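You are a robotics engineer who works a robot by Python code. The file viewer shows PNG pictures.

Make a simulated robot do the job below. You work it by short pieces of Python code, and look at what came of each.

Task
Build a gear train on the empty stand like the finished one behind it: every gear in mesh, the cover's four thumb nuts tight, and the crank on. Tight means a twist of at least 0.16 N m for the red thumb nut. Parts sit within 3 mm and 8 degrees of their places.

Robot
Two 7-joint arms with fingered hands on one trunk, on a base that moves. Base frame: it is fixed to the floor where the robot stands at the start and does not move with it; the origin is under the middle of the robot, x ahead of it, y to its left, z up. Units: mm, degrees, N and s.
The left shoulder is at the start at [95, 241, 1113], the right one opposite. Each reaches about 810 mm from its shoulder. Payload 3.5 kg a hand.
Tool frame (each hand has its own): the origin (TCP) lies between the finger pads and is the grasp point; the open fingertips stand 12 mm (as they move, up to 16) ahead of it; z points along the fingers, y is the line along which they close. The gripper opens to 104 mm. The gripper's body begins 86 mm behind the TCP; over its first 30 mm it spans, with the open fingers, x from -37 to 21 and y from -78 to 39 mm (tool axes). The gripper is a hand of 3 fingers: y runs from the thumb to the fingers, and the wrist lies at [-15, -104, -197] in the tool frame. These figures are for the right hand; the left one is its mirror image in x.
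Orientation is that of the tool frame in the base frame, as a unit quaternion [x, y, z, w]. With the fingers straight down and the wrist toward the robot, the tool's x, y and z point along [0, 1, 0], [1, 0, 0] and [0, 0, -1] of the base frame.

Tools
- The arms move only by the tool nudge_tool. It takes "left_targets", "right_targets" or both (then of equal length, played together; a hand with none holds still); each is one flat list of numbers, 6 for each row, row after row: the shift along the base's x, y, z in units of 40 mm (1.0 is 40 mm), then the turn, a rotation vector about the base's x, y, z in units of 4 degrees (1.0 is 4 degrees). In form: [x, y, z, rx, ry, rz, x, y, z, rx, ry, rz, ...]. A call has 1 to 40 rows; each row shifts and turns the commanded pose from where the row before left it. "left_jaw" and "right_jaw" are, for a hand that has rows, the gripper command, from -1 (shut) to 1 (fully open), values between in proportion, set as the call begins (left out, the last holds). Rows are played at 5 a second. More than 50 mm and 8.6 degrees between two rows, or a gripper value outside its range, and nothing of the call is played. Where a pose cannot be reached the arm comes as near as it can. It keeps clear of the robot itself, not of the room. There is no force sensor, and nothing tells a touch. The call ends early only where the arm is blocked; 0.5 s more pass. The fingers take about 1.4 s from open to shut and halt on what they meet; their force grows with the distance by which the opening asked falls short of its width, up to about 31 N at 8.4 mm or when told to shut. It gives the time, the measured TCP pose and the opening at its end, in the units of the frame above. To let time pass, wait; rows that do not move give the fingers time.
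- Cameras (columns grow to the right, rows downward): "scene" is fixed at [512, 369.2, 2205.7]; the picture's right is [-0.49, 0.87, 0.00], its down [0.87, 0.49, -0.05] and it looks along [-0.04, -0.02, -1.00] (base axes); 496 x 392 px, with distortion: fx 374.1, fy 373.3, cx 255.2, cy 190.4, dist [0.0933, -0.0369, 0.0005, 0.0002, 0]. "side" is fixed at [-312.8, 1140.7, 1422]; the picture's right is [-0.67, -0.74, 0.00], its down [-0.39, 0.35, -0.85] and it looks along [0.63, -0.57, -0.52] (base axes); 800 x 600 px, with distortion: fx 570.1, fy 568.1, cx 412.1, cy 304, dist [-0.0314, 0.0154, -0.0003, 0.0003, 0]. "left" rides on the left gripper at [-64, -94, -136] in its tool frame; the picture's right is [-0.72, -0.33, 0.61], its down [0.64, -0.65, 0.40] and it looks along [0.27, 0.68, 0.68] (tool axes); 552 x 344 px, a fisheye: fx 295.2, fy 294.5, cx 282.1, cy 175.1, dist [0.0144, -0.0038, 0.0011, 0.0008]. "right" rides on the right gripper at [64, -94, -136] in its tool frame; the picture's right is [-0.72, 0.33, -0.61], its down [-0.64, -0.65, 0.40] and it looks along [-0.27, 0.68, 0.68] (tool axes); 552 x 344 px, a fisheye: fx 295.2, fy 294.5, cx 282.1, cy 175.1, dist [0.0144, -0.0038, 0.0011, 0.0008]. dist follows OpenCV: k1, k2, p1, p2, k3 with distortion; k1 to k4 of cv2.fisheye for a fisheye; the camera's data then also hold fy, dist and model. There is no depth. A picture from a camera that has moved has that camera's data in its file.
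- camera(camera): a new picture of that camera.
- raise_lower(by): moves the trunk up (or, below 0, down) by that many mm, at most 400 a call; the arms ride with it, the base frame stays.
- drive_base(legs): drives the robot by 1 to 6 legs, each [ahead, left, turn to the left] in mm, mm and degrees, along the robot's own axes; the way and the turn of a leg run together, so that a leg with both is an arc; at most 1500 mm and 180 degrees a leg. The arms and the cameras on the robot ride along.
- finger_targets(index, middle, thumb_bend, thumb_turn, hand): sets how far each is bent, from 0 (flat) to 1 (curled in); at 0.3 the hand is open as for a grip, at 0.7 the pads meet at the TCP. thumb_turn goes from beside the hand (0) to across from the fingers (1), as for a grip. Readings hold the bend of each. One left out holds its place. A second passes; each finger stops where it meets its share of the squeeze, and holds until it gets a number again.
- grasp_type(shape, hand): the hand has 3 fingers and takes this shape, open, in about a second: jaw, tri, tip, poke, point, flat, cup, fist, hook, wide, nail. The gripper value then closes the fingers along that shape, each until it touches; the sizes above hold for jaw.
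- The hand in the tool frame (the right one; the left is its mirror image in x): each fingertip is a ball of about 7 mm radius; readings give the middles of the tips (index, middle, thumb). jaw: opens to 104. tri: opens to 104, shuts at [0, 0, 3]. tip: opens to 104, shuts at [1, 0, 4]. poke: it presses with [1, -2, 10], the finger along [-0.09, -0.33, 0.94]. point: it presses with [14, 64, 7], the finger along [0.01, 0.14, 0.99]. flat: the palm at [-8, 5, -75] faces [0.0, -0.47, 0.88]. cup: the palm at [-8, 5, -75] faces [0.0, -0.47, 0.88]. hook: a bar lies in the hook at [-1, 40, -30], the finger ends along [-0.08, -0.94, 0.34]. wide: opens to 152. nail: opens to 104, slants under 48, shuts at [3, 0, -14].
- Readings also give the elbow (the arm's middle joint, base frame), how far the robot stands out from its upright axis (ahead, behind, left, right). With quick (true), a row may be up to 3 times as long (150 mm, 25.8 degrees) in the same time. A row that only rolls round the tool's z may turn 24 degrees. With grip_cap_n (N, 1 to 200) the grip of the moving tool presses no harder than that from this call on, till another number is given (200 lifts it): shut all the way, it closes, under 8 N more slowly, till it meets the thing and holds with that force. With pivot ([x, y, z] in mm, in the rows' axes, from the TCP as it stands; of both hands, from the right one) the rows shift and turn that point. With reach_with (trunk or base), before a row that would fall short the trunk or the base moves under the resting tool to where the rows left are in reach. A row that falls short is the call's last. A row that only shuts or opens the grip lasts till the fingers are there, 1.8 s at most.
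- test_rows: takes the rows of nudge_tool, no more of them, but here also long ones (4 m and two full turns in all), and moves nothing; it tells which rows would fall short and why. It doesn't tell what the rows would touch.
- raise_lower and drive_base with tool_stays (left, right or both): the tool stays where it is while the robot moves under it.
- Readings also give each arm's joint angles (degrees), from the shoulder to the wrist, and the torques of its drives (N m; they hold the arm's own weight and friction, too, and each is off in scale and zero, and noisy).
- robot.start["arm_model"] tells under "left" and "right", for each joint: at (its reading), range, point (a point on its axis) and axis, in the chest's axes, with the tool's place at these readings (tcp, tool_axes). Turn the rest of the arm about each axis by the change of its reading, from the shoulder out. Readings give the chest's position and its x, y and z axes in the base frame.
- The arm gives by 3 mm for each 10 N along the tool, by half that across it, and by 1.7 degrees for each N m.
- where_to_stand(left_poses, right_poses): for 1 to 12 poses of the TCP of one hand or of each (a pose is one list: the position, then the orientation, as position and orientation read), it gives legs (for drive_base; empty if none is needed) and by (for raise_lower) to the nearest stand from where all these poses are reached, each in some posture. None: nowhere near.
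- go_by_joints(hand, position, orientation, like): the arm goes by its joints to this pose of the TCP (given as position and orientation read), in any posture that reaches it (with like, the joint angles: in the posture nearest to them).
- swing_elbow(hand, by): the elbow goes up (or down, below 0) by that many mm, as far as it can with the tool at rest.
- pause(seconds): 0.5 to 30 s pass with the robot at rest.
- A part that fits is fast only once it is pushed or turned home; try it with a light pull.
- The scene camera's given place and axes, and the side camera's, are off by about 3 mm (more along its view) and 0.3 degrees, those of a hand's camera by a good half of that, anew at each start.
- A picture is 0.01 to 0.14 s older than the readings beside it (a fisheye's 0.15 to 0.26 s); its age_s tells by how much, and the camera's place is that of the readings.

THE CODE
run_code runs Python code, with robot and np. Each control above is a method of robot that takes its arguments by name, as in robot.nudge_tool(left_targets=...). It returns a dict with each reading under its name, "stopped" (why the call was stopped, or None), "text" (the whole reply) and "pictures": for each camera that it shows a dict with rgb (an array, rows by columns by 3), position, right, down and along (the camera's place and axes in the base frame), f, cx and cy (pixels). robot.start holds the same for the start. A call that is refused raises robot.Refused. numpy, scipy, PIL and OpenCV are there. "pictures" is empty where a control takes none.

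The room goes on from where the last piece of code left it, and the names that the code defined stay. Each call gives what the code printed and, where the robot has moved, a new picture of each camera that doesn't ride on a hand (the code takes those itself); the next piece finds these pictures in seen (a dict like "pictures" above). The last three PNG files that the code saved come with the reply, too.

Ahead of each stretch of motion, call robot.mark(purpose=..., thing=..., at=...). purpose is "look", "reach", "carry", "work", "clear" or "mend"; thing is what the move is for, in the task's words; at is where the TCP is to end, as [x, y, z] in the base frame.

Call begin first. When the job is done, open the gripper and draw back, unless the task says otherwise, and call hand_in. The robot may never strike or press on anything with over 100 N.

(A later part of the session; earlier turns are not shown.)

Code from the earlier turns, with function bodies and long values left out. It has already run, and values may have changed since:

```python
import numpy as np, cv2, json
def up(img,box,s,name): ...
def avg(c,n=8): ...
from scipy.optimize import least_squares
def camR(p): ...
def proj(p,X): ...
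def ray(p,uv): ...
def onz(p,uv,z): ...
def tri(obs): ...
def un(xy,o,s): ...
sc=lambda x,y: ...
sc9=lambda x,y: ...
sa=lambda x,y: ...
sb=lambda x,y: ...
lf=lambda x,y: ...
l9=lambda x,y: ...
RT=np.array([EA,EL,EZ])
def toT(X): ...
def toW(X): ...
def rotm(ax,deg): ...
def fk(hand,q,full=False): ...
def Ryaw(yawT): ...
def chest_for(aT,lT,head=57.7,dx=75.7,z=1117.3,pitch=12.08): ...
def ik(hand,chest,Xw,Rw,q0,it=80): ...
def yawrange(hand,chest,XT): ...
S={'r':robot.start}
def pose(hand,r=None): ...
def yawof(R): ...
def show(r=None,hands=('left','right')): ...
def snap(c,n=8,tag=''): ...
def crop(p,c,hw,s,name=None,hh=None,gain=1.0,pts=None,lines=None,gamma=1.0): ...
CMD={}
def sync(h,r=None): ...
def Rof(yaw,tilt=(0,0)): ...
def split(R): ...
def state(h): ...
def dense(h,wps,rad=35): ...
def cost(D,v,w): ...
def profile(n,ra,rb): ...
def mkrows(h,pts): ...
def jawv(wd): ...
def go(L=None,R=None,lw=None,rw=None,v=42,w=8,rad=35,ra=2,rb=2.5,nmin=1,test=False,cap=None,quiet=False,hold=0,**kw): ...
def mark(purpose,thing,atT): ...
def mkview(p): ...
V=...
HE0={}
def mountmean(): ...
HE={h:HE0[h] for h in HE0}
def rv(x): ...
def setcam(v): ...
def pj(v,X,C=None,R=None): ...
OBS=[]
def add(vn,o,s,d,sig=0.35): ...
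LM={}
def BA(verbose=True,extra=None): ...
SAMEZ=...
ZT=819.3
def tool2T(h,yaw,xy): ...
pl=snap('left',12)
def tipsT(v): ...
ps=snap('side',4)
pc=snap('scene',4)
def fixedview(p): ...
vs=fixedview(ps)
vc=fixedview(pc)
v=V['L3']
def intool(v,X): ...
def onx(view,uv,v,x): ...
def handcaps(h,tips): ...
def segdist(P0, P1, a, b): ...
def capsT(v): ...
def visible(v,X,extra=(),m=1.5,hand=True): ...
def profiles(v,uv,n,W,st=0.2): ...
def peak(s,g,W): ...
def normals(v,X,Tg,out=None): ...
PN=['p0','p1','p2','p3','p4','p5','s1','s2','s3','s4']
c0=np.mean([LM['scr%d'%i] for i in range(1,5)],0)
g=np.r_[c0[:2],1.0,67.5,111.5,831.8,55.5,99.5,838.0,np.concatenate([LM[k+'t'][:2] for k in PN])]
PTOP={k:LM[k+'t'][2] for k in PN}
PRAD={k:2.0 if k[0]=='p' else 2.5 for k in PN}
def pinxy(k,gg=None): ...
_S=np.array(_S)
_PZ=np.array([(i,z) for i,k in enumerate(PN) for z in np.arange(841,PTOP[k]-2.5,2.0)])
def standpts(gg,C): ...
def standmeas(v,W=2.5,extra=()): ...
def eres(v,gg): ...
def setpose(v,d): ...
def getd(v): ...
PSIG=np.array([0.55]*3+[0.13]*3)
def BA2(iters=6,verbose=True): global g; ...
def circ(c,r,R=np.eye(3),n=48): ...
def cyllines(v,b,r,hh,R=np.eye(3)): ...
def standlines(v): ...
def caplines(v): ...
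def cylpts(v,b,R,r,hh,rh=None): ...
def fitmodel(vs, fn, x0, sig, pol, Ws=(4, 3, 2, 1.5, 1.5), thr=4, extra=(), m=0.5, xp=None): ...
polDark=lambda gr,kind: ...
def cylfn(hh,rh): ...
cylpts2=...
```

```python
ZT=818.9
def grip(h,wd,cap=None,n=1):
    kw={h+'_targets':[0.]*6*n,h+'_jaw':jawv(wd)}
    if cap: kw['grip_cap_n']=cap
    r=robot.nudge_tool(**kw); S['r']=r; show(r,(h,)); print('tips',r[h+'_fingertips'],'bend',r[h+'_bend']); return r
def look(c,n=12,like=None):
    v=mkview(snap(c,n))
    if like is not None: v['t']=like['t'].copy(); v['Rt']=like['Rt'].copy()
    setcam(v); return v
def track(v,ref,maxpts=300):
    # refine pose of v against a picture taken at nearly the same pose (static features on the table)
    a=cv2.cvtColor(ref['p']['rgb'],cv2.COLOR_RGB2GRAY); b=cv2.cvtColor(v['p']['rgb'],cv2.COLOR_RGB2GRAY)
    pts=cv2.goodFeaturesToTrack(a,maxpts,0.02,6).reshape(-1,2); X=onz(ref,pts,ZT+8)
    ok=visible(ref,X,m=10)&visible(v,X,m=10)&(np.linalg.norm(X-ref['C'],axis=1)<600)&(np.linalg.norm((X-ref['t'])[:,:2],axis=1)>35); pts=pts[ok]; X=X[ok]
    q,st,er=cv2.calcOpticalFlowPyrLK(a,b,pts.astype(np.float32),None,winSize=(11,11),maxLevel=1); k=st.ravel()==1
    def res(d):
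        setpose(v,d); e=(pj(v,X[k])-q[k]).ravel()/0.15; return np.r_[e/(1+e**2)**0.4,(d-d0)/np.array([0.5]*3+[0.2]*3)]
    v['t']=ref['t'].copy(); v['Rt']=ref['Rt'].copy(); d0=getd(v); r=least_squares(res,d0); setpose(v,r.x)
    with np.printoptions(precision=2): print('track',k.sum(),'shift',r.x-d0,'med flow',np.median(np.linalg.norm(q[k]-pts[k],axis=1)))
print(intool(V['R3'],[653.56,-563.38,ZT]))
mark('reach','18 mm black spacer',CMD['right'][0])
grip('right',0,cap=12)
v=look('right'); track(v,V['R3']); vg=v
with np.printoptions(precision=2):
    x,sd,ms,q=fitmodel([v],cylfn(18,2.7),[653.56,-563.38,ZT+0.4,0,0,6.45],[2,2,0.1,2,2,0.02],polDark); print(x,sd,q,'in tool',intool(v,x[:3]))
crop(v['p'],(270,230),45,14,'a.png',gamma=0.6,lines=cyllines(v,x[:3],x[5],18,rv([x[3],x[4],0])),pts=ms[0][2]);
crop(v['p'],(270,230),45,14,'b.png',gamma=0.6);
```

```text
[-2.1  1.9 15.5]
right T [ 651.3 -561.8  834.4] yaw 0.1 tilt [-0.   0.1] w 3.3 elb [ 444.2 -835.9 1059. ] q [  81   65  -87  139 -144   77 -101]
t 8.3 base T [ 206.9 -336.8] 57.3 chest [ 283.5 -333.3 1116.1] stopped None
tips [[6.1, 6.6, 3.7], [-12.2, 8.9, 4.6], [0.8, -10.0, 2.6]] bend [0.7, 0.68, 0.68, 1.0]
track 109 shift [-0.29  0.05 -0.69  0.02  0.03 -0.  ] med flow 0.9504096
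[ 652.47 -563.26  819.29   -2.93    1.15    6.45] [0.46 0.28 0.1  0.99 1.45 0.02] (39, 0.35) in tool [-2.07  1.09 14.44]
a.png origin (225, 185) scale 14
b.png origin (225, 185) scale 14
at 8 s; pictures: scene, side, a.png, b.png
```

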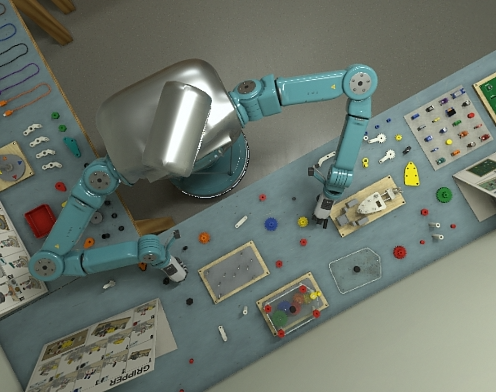

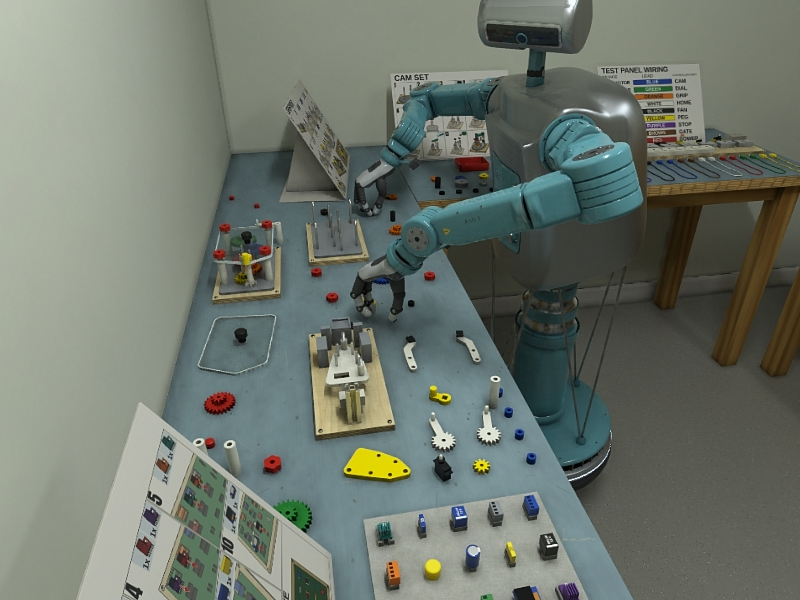

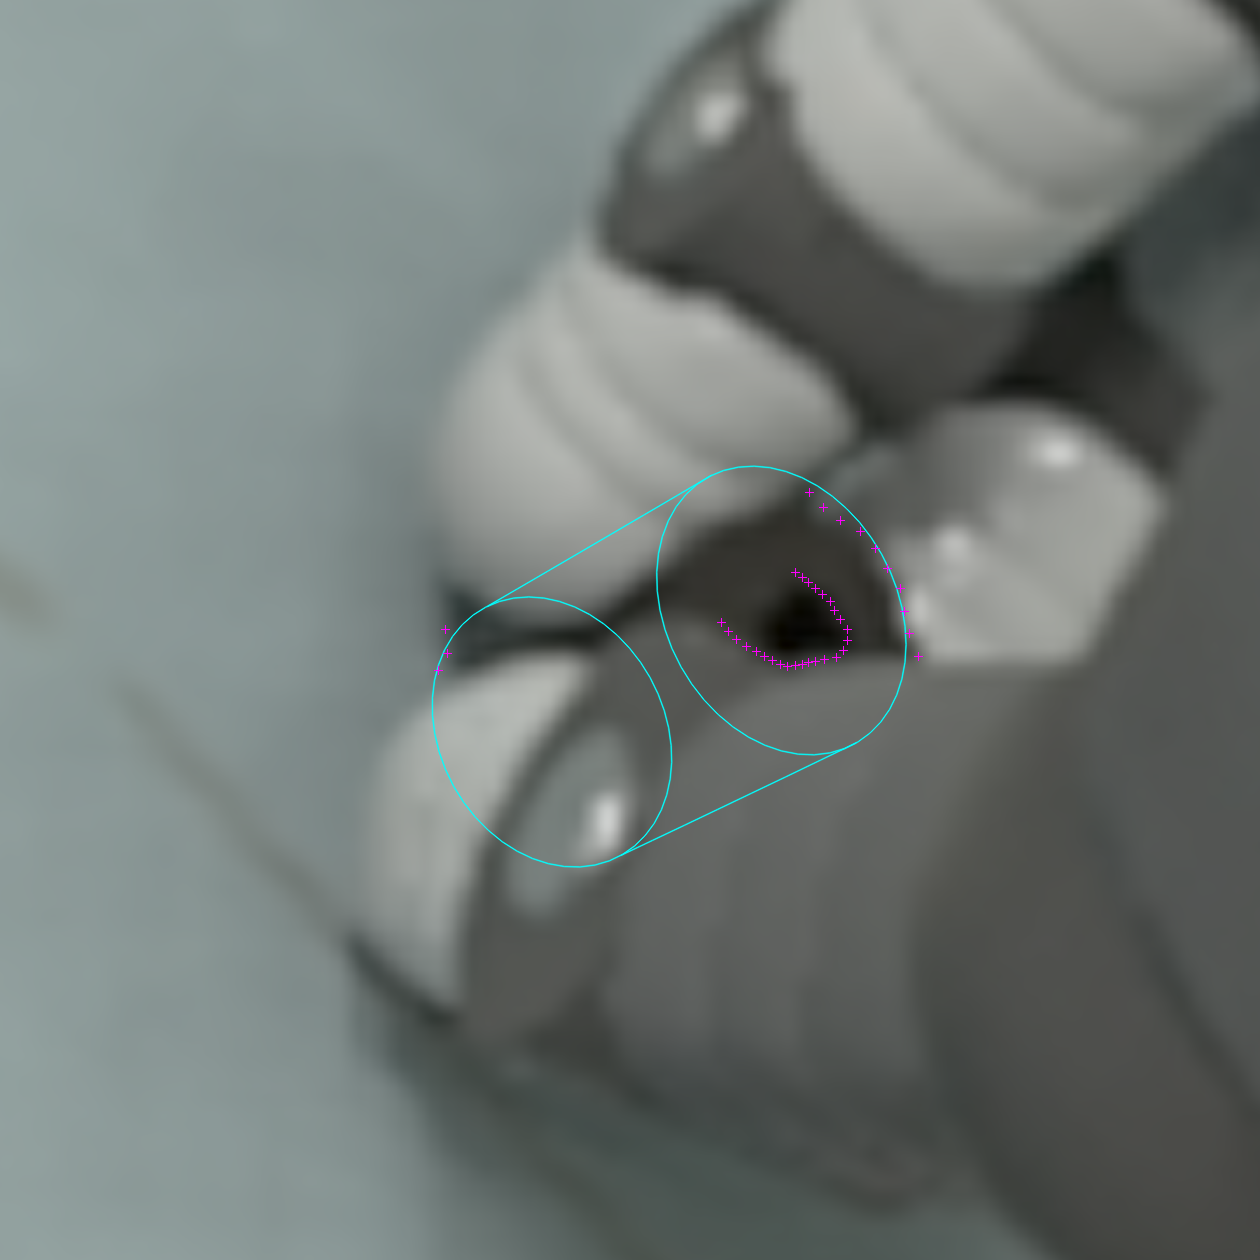

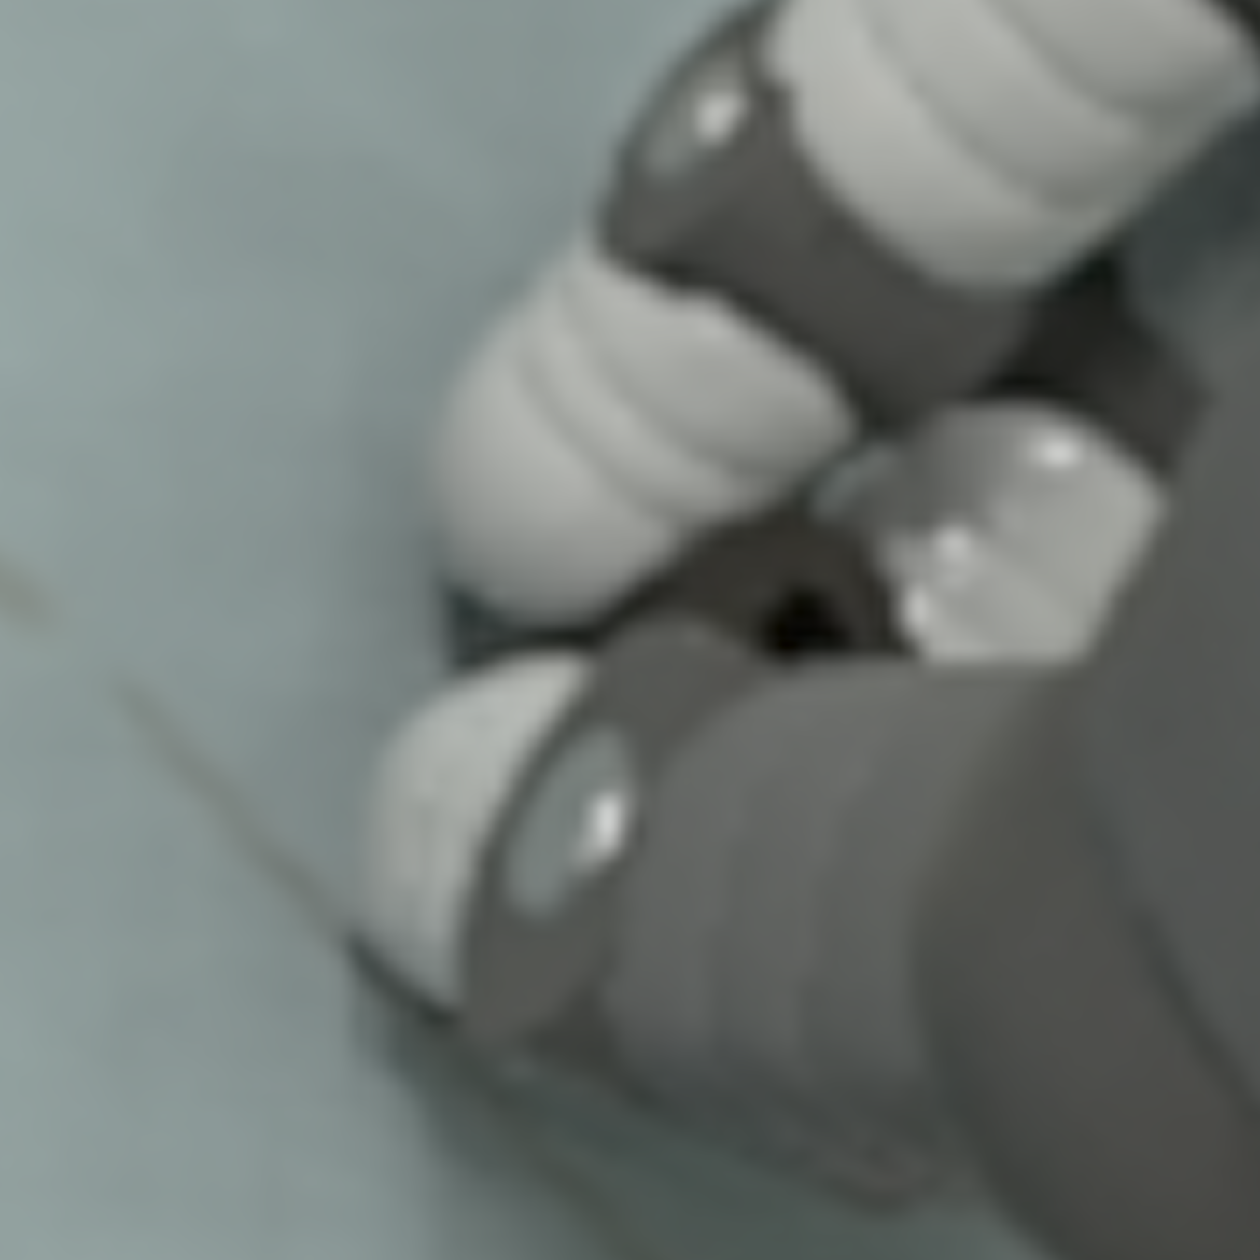

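```python
mark('reach','9 mm black spacer',(626,-87,826))
tL=np.r_[626.3,-86.9,0]-tool2T('left',-10,(3.3,1.0))
a=dict(L=[(693.4,-31.4,885,-38),(tL[0],tL[1],885,-10),(tL[0],tL[1],858,-10)],v=22,w=5,rad=25)
go(**a)
print([l for l in S['r']['text'].split('\n') if 'allow' in l])
v=look('left'); V['L4']=v
ps=snap('side',4); pc=snap('scene',4); vs=fixedview(ps); vc=fixedview(pc)
up(v['p']['rgb'],(0,0,552,344),2.5,'a.png')
crop(pc,(322,218),25,20,'b.png',gamma=0.7);
```

```text
left T [630.6 -83.8 879.8] yaw -12.5 tilt [-0.   0.2] w 33.8 elb [ 407.9  183.3 1171.3] q [-37 109  36 144  48 -55  73]
t 10.4 base T [ 206.9 -336.8] 57.3 chest [ 283.5 -333.3 1116.2] stopped None
  left cmd [624.7 -90.  858.  -10.    0.    0. ] err [ 5.8  6.1 21.8] tips [[-6.0, 25.0, 4.6], [11.1, 23.8, 3.9], [0.2, -24.9, 3.1]]
["left joints allow a turn about the tool's z of: [230.0, 0.0]"]
b.png origin (297, 193) scale 20
at 10 s; pictures: scene, side, a.png, b.png
```

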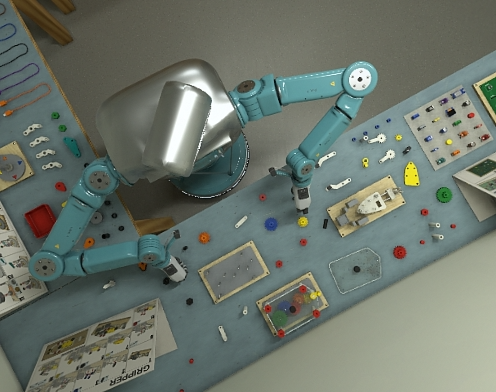

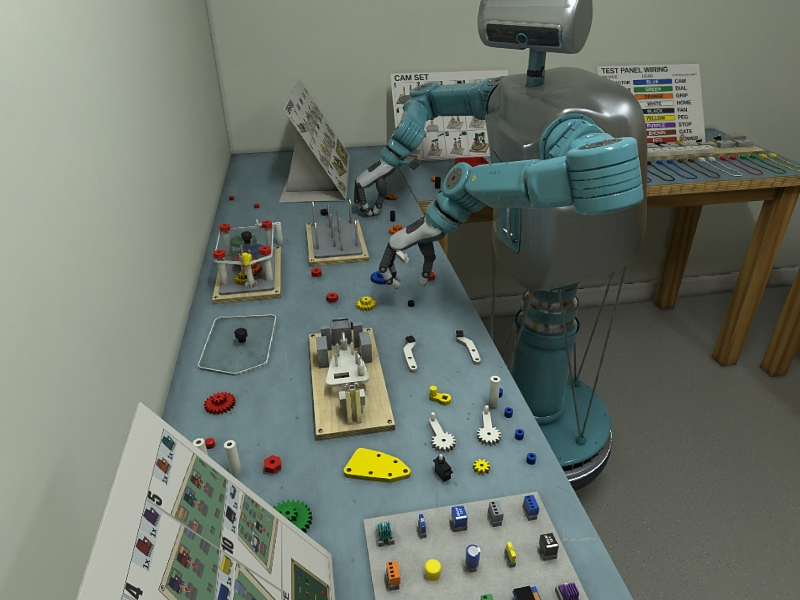

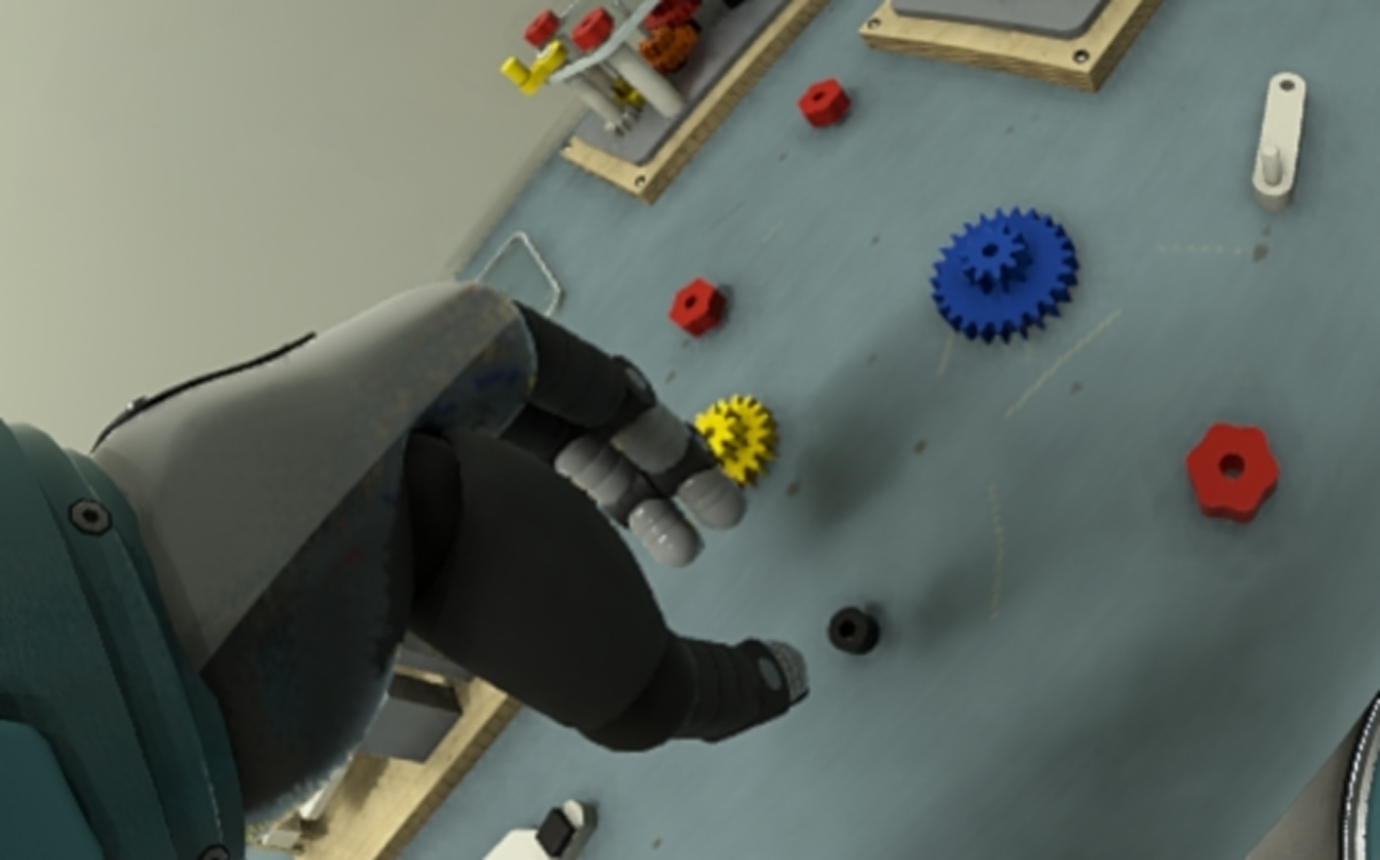

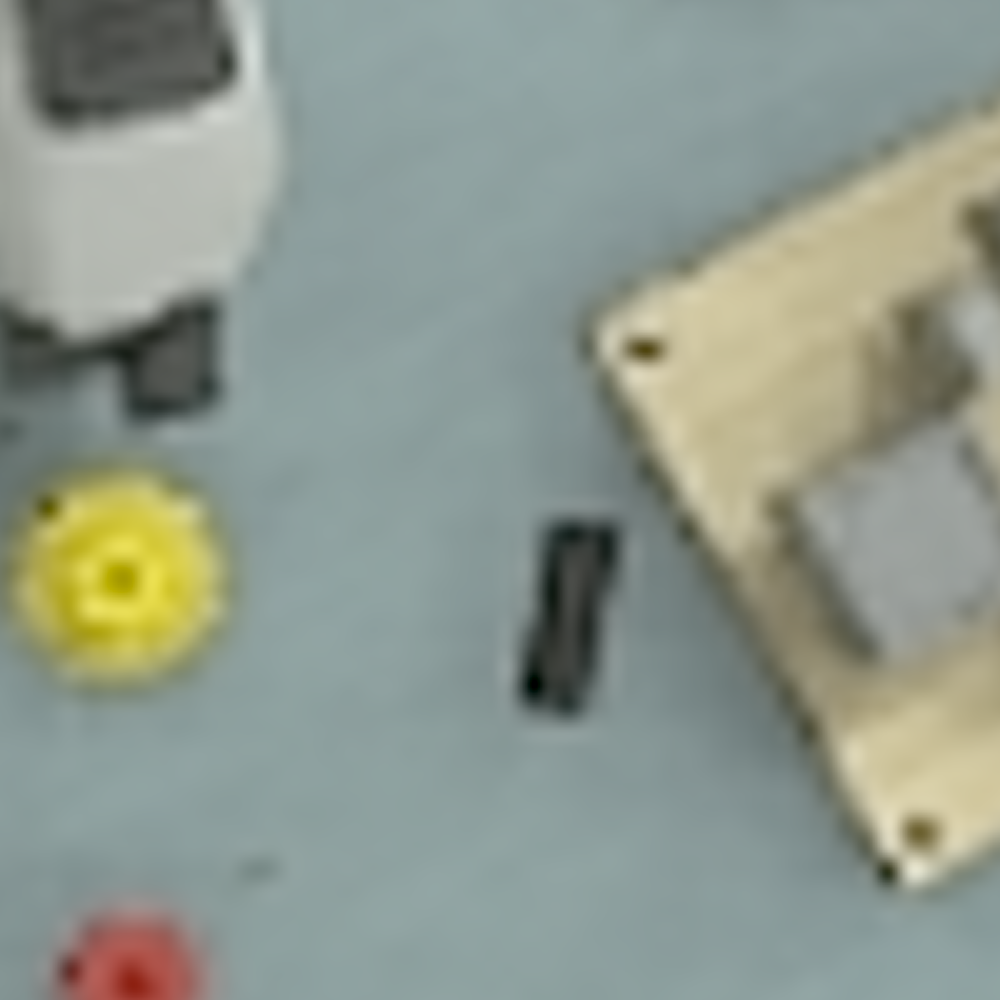

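```python
print(S['r']['text'])
for xy in [(587,520),(548,712)]: print('spacer',onz(vc,un(xy,(297,193),20),ZT+6.5))
sync('left')
for yaw in (-30,-45,-60):
    tL=np.r_[626.3,-86.9,0]-tool2T('left',yaw,(3.3,1.0))
    go(L=[(tL[0],tL[1],860,yaw,0,0),(tL[0],tL[1],829,yaw,0,0)],v=22,w=5,test=True)
```

```text
time: 10.4
left_position: [407.8, 488.2, 879.8]
left_orientation: [0.381, 0.924, -0.002, 0.0]
left_grip_width: 33.8
left_shape: jaw
left_bend: [0.57, 0.57, 0.57, 1.0]
left_fingertips: [[-6.0, 25.0, 4.6], [11.1, 23.8, 3.9], [0.2, -24.9, 3.1]]
left_joint angles: [-37.3, 109.3, 36.2, 144.0, 48.0, -54.8, 73.3]
left_joint torques: [6.79, 3.06, 4.4, 0.13, -0.49, 0.25, 0.13]
left_elbow: [63.0, 442.7, 1171.3]
left hand out of reach, approached as far as the arm can: row 8 (row 8: joint 4 at its end (1 is at the shoulder); short by 8.0 mm and 2.0 degrees)
right_position: [822.8, 250.4, 834.5]
right_orientation: [0.277, 0.961, 0.0, 0.001]
right_grip_width: 2.9
right_shape: jaw
right_bend: [0.7, 0.68, 0.68, 1.0]
right_fingertips: [[6.1, 6.6, 3.7], [-12.2, 8.9, 4.6], [0.8, -10.0, 2.6]]
right_joint angles: [81.1, 65.3, -86.8, 139.2, -144.1, 77.4, -100.9]
right_joint torques: [8.04, 2.51, 4.74, 1.56, -0.56, -0.19, 0.01]
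right_elbow: [943.9, -71.2, 1059.0]
left joints allow a turn about the tool's z of: [230.0, 0.0]
trunk travel left (down, up): [-211.0, 543.0]
robot x, y, heading: [395.2, -5.1, 57.3]
stands out: [493.0, 240.0, 590.0, 563.0]
chest position: [433.2, 61.5, 1116.2]
chest axes: [[0.5256, 0.8243, -0.2105], [-0.8431, 0.5377, 0.0], [0.1131, 0.1775, 0.9776]]
spacer [746.1 -17.2 825.4]
spacer [773.6 -40.2 825.4]
7 rows: every row is in reach
left fingertips at the last pose, as now bent (base frame): [[434.0, 485.0, 826.0], [426.0, 500.0, 826.0], [388.0, 468.0, 826.0]]
10 rows: every row is in reach
left fingertips at the last pose, as now bent (base frame): [[434.0, 478.0, 826.0], [430.0, 495.0, 826.0], [385.0, 473.0, 827.0]]
13 rows: every row is in reach
left fingertips at the last pose, as now bent (base frame): [[432.0, 473.0, 826.0], [432.0, 490.0, 826.0], [383.0, 480.0, 827.0]]
at 10 s; pictures: scene, side
```

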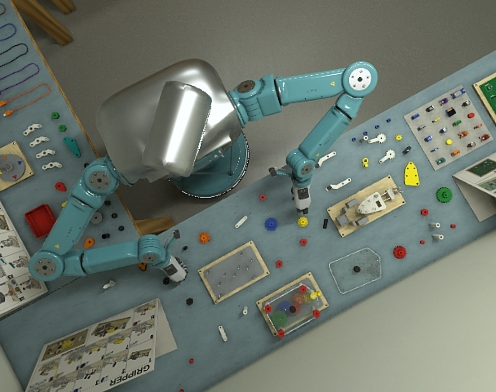

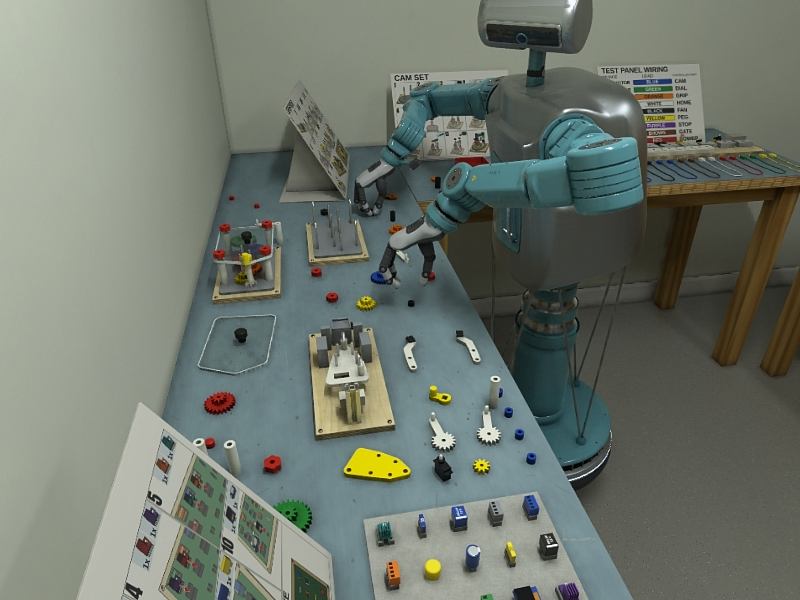

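```python
_go=go
def go(**k):
    kk={a:b for a,b in k.items() if a in('L','R','v','w','rad','ra','rb','nmin','hold')}
    if k.get('test'): return _go(**k)
    import io,contextlib
    with contextlib.redirect_stdout(io.StringIO()): r=_go(**kk,test=True)
    if 'every row is in reach' not in r['text'] : print('NOT MOVED:',r['text']); raise RuntimeError('out of reach')
    r=_go(**k)
    for l in r['text'].split('\n'):
        if 'reach' in l or 'allow' in l or 'block' in l or 'slow' in l or 'longer' in l: print('  >',l)
    return r
tL=np.r_[626.3,-86.9,0]-tool2T('left',-45,(3.3,1.0))
mark('reach','9 mm black spacer',(tL[0],tL[1],831))
go(L=[(tL[0],tL[1],856,-45,0,0),(tL[0],tL[1],831,-45,0,0)],v=12,w=6,rad=12)
v=look('left'); V['L5']=v
up(v['p']['rgb'],(0,0,552,344),2.5,'a.png')
crop(v['p'],(290,230),50,12,'b.png',gamma=0.6,lines=cyllines(v,[626.3,-86.9,ZT],6.5,9),pts=pj(v,tipsT(v)));
```

```text
left T [624.  -90.2 831.7] yaw -44.9 tilt [-0.1  0.1] w 34.5 elb [ 405.6  188.4 1161.9] q [-40 109  27 133  63 -28  26]
t 12.5 base T [ 206.9 -336.8] 57.3 chest [ 282.2 -333.9 1118.1] stopped None
  left cmd [623.3 -88.5 831.  -45.    0.    0. ] err [ 0.7 -1.7  0.7] tips [[-6.0, 25.0, 4.6], [11.1, 23.8, 3.9], [0.2, -24.9, 3.1]]
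  > left joints allow a turn about the tool's z of: [0.0, -40.0]
b.png origin (240, 180) scale 12
at 12 s; pictures: scene, side, a.png, b.png
```

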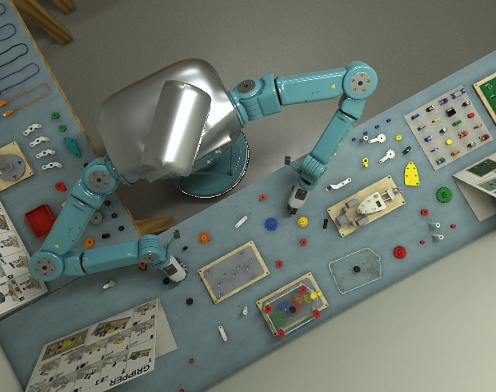

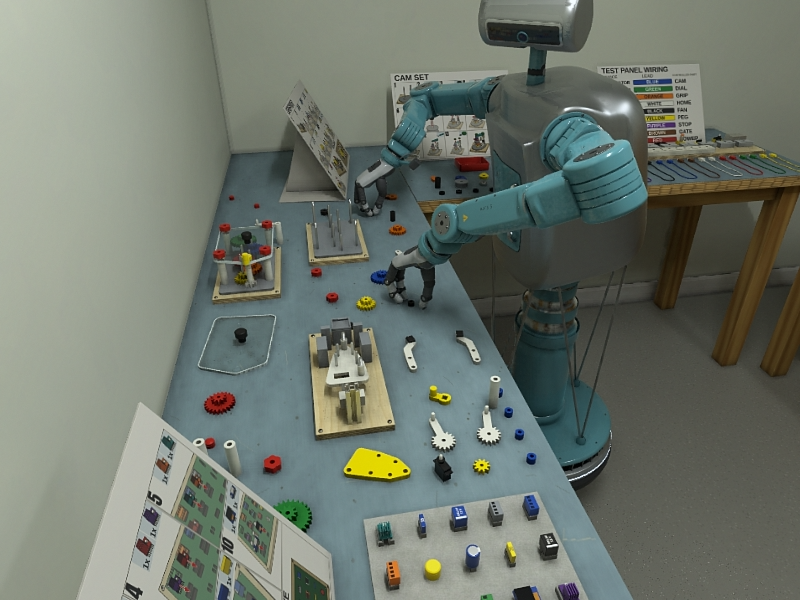

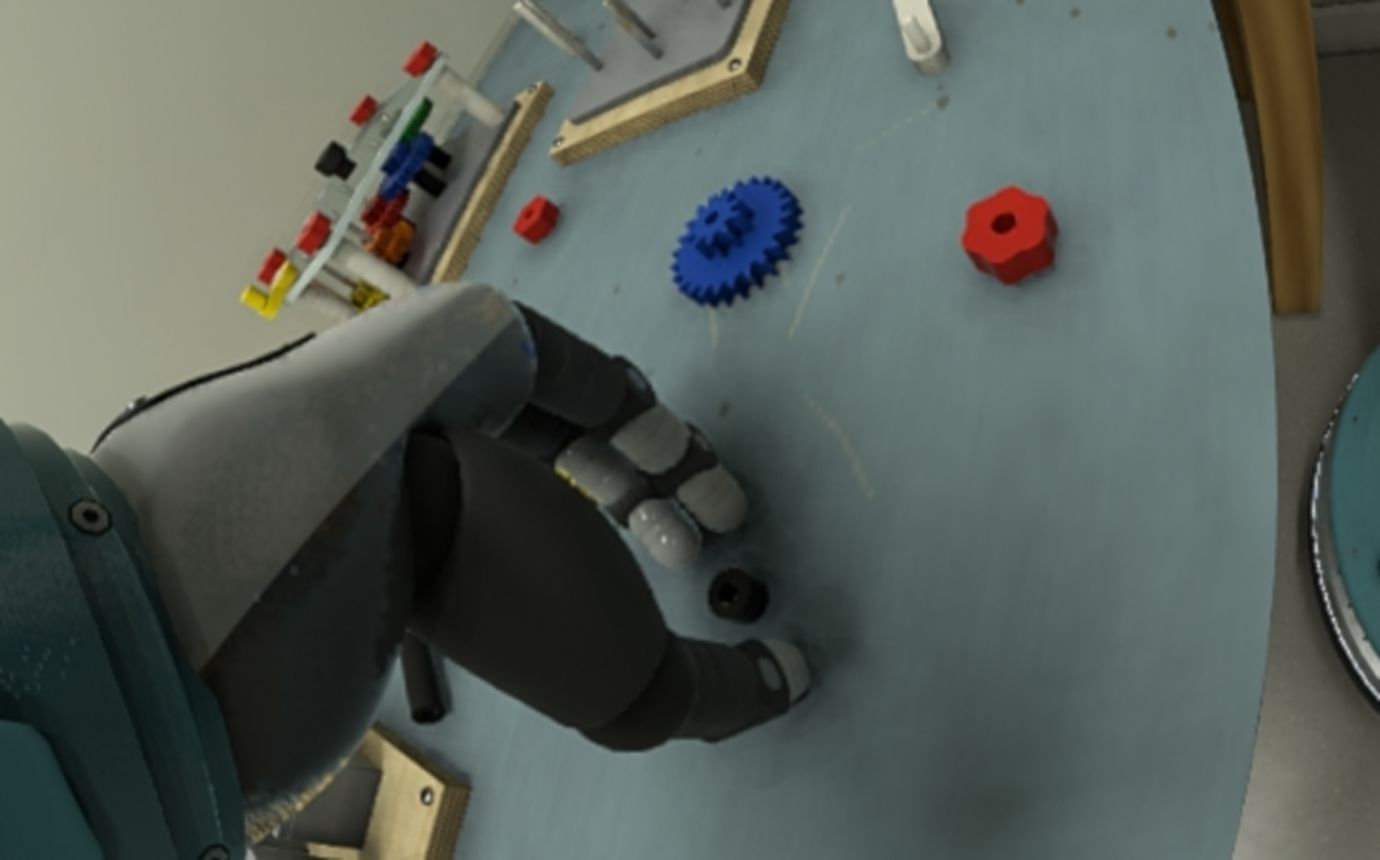

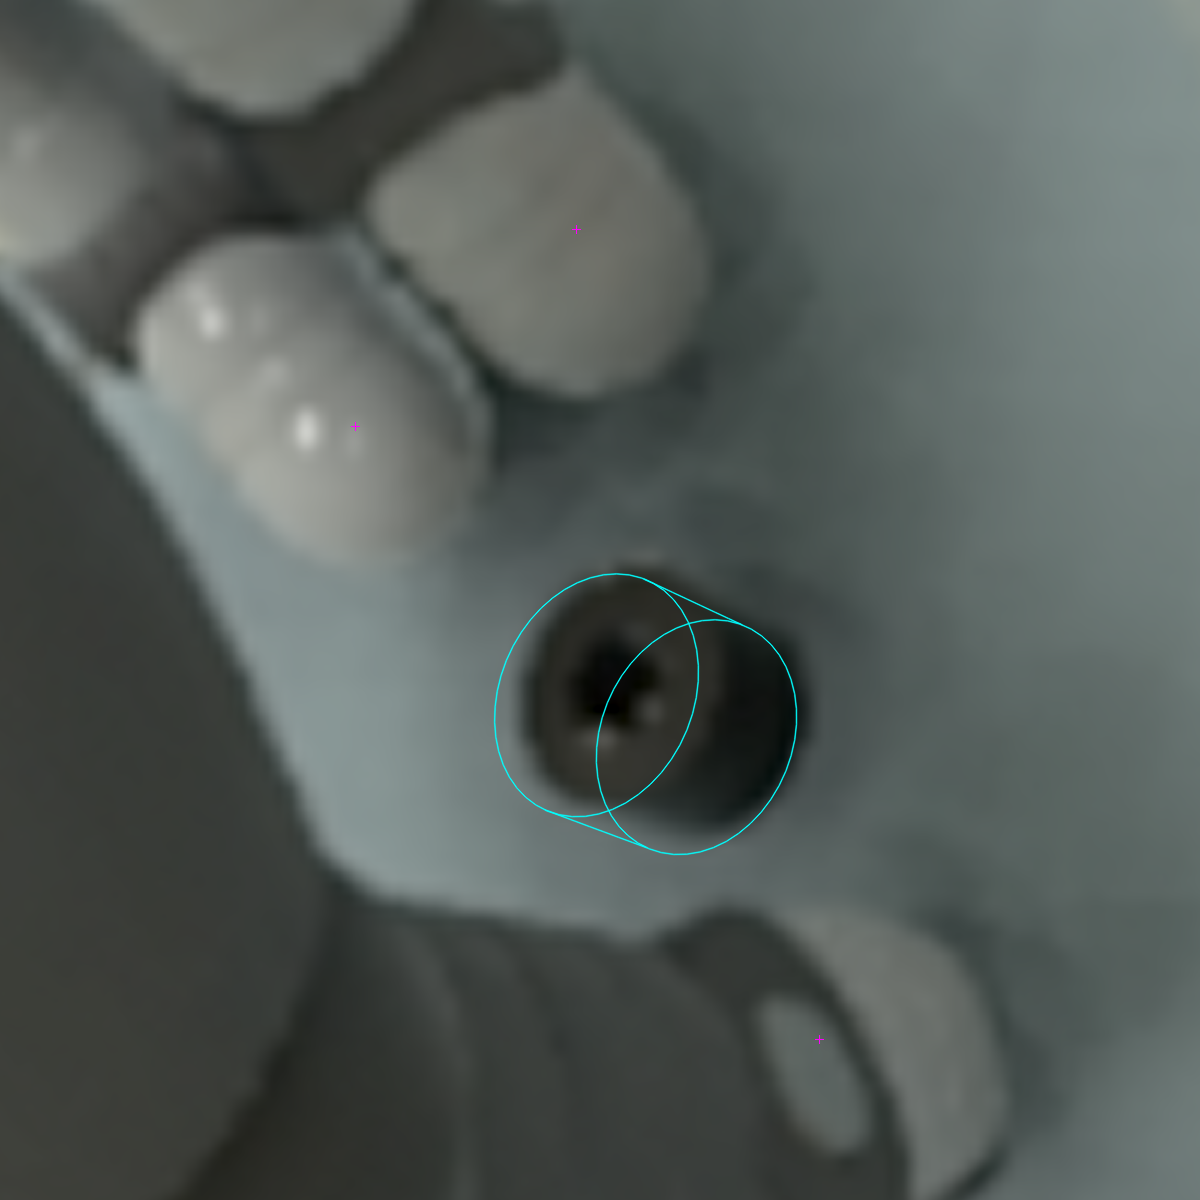

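```python
add('L4',(0,0),2.5,dict(nutA=(1232,465),nutB=(690,302),nutC=(820,96),blue=(990,250),spShort=(848,629),mscr1=(640,182),scr2=(875,23),scr1=(1081,57),link1=(1287,85)),0.4)
add('L5',(0,0),2.5,dict(nutA=(1003,222),blue=(712,218),scr2=(559,143),scr1=(735,65),mscr4=(533,91),gscr=(427,797)),0.4)
add('L5',(240,180),12,dict(spShort=(622,688)))
BA2(8)
with np.printoptions(precision=2):
    for k,v in V.items():
        if v['cam'] in HE:
            c,Rm=HE0[v['cam']]; Rt=v['R0'].T@Rm
            print(k,'BA',getd(v),'camread',v['C0']-v['t0']-v['Rt0']@c,np.degrees(cv2.Rodrigues(Rt@v['Rt0'].T)[0].ravel()))
    x,sd,ms,q=fitmodel([V[n] for n in('L2','L3','L4','L5')],lambda v,x:cylpts2(v,x,9),[*LM['spShort'][:2],ZT,6.5,9,2.7],[3,3,3,1,2,0.5],polDark); print(x,sd,q,intool(V['L5'],x[:3]))
print(LM['spShort'],V['L5']['t'])
```

```text
HEleft [-2.52 -2.34 -0.04  0.13 -0.04  0.04] +- [0.75 1.07 0.09] 
HEright [ 0.6  -0.2  -0.19  0.47  0.25  0.16] +- [1.03 1.08 0.11] 
L0 [ 0.22 -0.12  0.31  0.09  0.07  0.08] +- [0.42 0.46 0.08] pts rms 0.54 edges 432 med 0.17
L1 [-0.15 -0.76 -0.05 -0.06  0.03 -0.31] +- [0.48 0.49 0.1 ] pts rms 0.59
R1 [-1.54 -1.5  -0.12 -0.03  0.2  -0.19] +- [0.44 0.48 0.08] pts rms 0.48 edges 555 med 0.14
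L2 [ 0.2   0.28 -1.04  0.12  0.08  0.18] +- [0.35 0.39 0.08] pts rms 0.30 edges 204 med 0.09
R2 [ 1.38  1.02  0.11 -0.02 -0.08  0.13] +- [0.35 0.39 0.08] pts rms 0.42 edges 574 med 0.06
sc [ 2.32  1.51 -3.33  0.05 -0.24  0.46] +- [3.33 2.32 0.14] pts rms 0.33
sd [-1.9   6.14  1.51 -0.03 -0.06  0.06] +- [2.2  2.2  0.08] pts rms 0.25
L3 [-0.57  0.34  0.36 -0.1   0.03 -0.01] +- [0.34 0.4  0.09] pts rms 0.59 edges 13 med 0.13
R3 [ 0.11  0.58  0.06 -0.01  0.02  0.04] +- [0.39 0.42 0.09] pts rms 0.36 edges 215 med 0.08
L4 [ 0.6  -0.15 -0.24  0.07 -0.1   0.11] +- [0.39 0.4  0.09] pts rms 0.26 edges 95 med 0.08
L5 [-0.18  0.3   0.69 -0.06 -0.11 -0.04] +- [0.37 0.38 0.09] pts rms 0.27 edges 130 med 0.16
g [ 757.33 -405.14    0.94   68.09  112.29  830.78   55.43   97.51  836.88] tops [876.42 894.85 902.11]
{'p0': [747.13, -327.34], 'p1': [763.04, -351.07], 'p2': [747.63, -377.14], 'p3': [765.68, -404.19], 'p4': [747.66, -434.0], 'p5': [767.65, -465.75], 's1': [710.88, -347.67], 's2': [802.49, -346.57], 's3': [804.46, -482.56], 's4': [713.74, -484.03]}
L0 BA [ 0.22 -0.12  0.31  0.09  0.07  0.08] camread [-0.92 -0.79 -0.22] [-0.01 -0.1   0.09]
L1 BA [-0.15 -0.76 -0.05 -0.06  0.03 -0.31] camread [0.34 0.07 0.39] [-0.04  0.19 -0.16]
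R1 BA [-1.54 -1.5  -0.12 -0.03  0.2  -0.19] camread [-0.44 -1.22 -0.27] [ 0.13 -0.06  0.05]
L2 BA [ 0.2   0.28 -1.04  0.12  0.08  0.18] camread [ 0.16  0.6  -0.08] [-0.06 -0.04  0.03]
R2 BA [ 1.38  1.02  0.11 -0.02 -0.08  0.13] camread [-0.37  0.5   0.2 ] [-0.06  0.06  0.  ]
L3 BA [-0.57  0.34  0.36 -0.1   0.03 -0.01] camread [-1.66 -0.03  1.54] [-0.05  0.01  0.04]
R3 BA [ 0.11  0.58  0.06 -0.01  0.02  0.04] camread [-0.32  0.02  2.22] [0.1  0.07 0.03]
L4 BA [ 0.6  -0.15 -0.24  0.07 -0.1   0.11] camread [-1.64 -1.65  0.03] [ 0.1  -0.08 -0.03]
L5 BA [-0.18  0.3   0.69 -0.06 -0.11 -0.04] camread [-1.72 -1.01  0.87] [ 0.1  -0.02 -0.02]
[626.02 -87.51 818.66   6.46   8.75   2.66] [0.05 0.03 0.17 0.04 0.18 0.04] (339, 0.22) [ 3.32 -0.16 13.72]
[625.3 -87.7 827.5] [623.8 -89.9 832.4]
at 12 s; pictures: none, as the robot has not moved
```

```python
def rel(h,d,dyaw=0):
    s=state(h); return (*(s[:3]+np.array(d,float)),s[3]+dyaw,s[4],s[5])
d=tool2T('left',-45,(0,-0.8))+[0,0,-3.0]
go(L=[rel('left',d)],quiet=True)
grip('left',0,cap=8)
v=look('left'); track(v,V['L5']); vgL=v; print(v['t'])
def circum(T):
    T=np.array(T); r=least_squares(lambda x:np.linalg.norm(T[:,:2]-x[:2],axis=1)-x[2],[0,0,10]); return r.x
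print(circum(S['r']['left_fingertips']),circum(S['r']['right_fingertips']),intool(v,[626.0,-87.5,818.7]))
crop(v['p'],(290,230),45,14,'a.png',gamma=0.6,lines=cyllines(v,[626.0,-87.5,818.7],6.5,9),pts=pj(v,tipsT(v)));
ps=snap('side',4); crop(ps,(410,298),25,24,'b.png',gamma=0.7);
```

```text
> left joints allow a turn about the tool's z of: [0.0, -40.0]
left T [622.2 -89.6 831.1] yaw -44.9 tilt [0.2 0.3] w 22.7 elb [ 405.7  187.3 1161.8] q [-40 109  27 133  63 -28  26]
t 13.6 base T [ 206.9 -336.8] 57.3 chest [ 282.  -334.  1119.5] stopped None
tips [[-6.2, 16.9, 3.6], [10.9, 15.5, 3.9], [1.7, -23.5, 4.2]] bend [0.62, 0.63, 0.6, 1.0]
track 106 shift [-0.75  0.27 -1.56  0.29  0.3   0.01] med flow 2.7820787
[623.  -89.7 830.8]
[ 0.8 -2.7 20.8] [-3.5  0.8 11.2] [ 3.7  0.6 12.1]
a.png origin (245, 185) scale 14
b.png origin (385, 273) scale 24
at 15 s; pictures: scene, side, a.png, b.png
```

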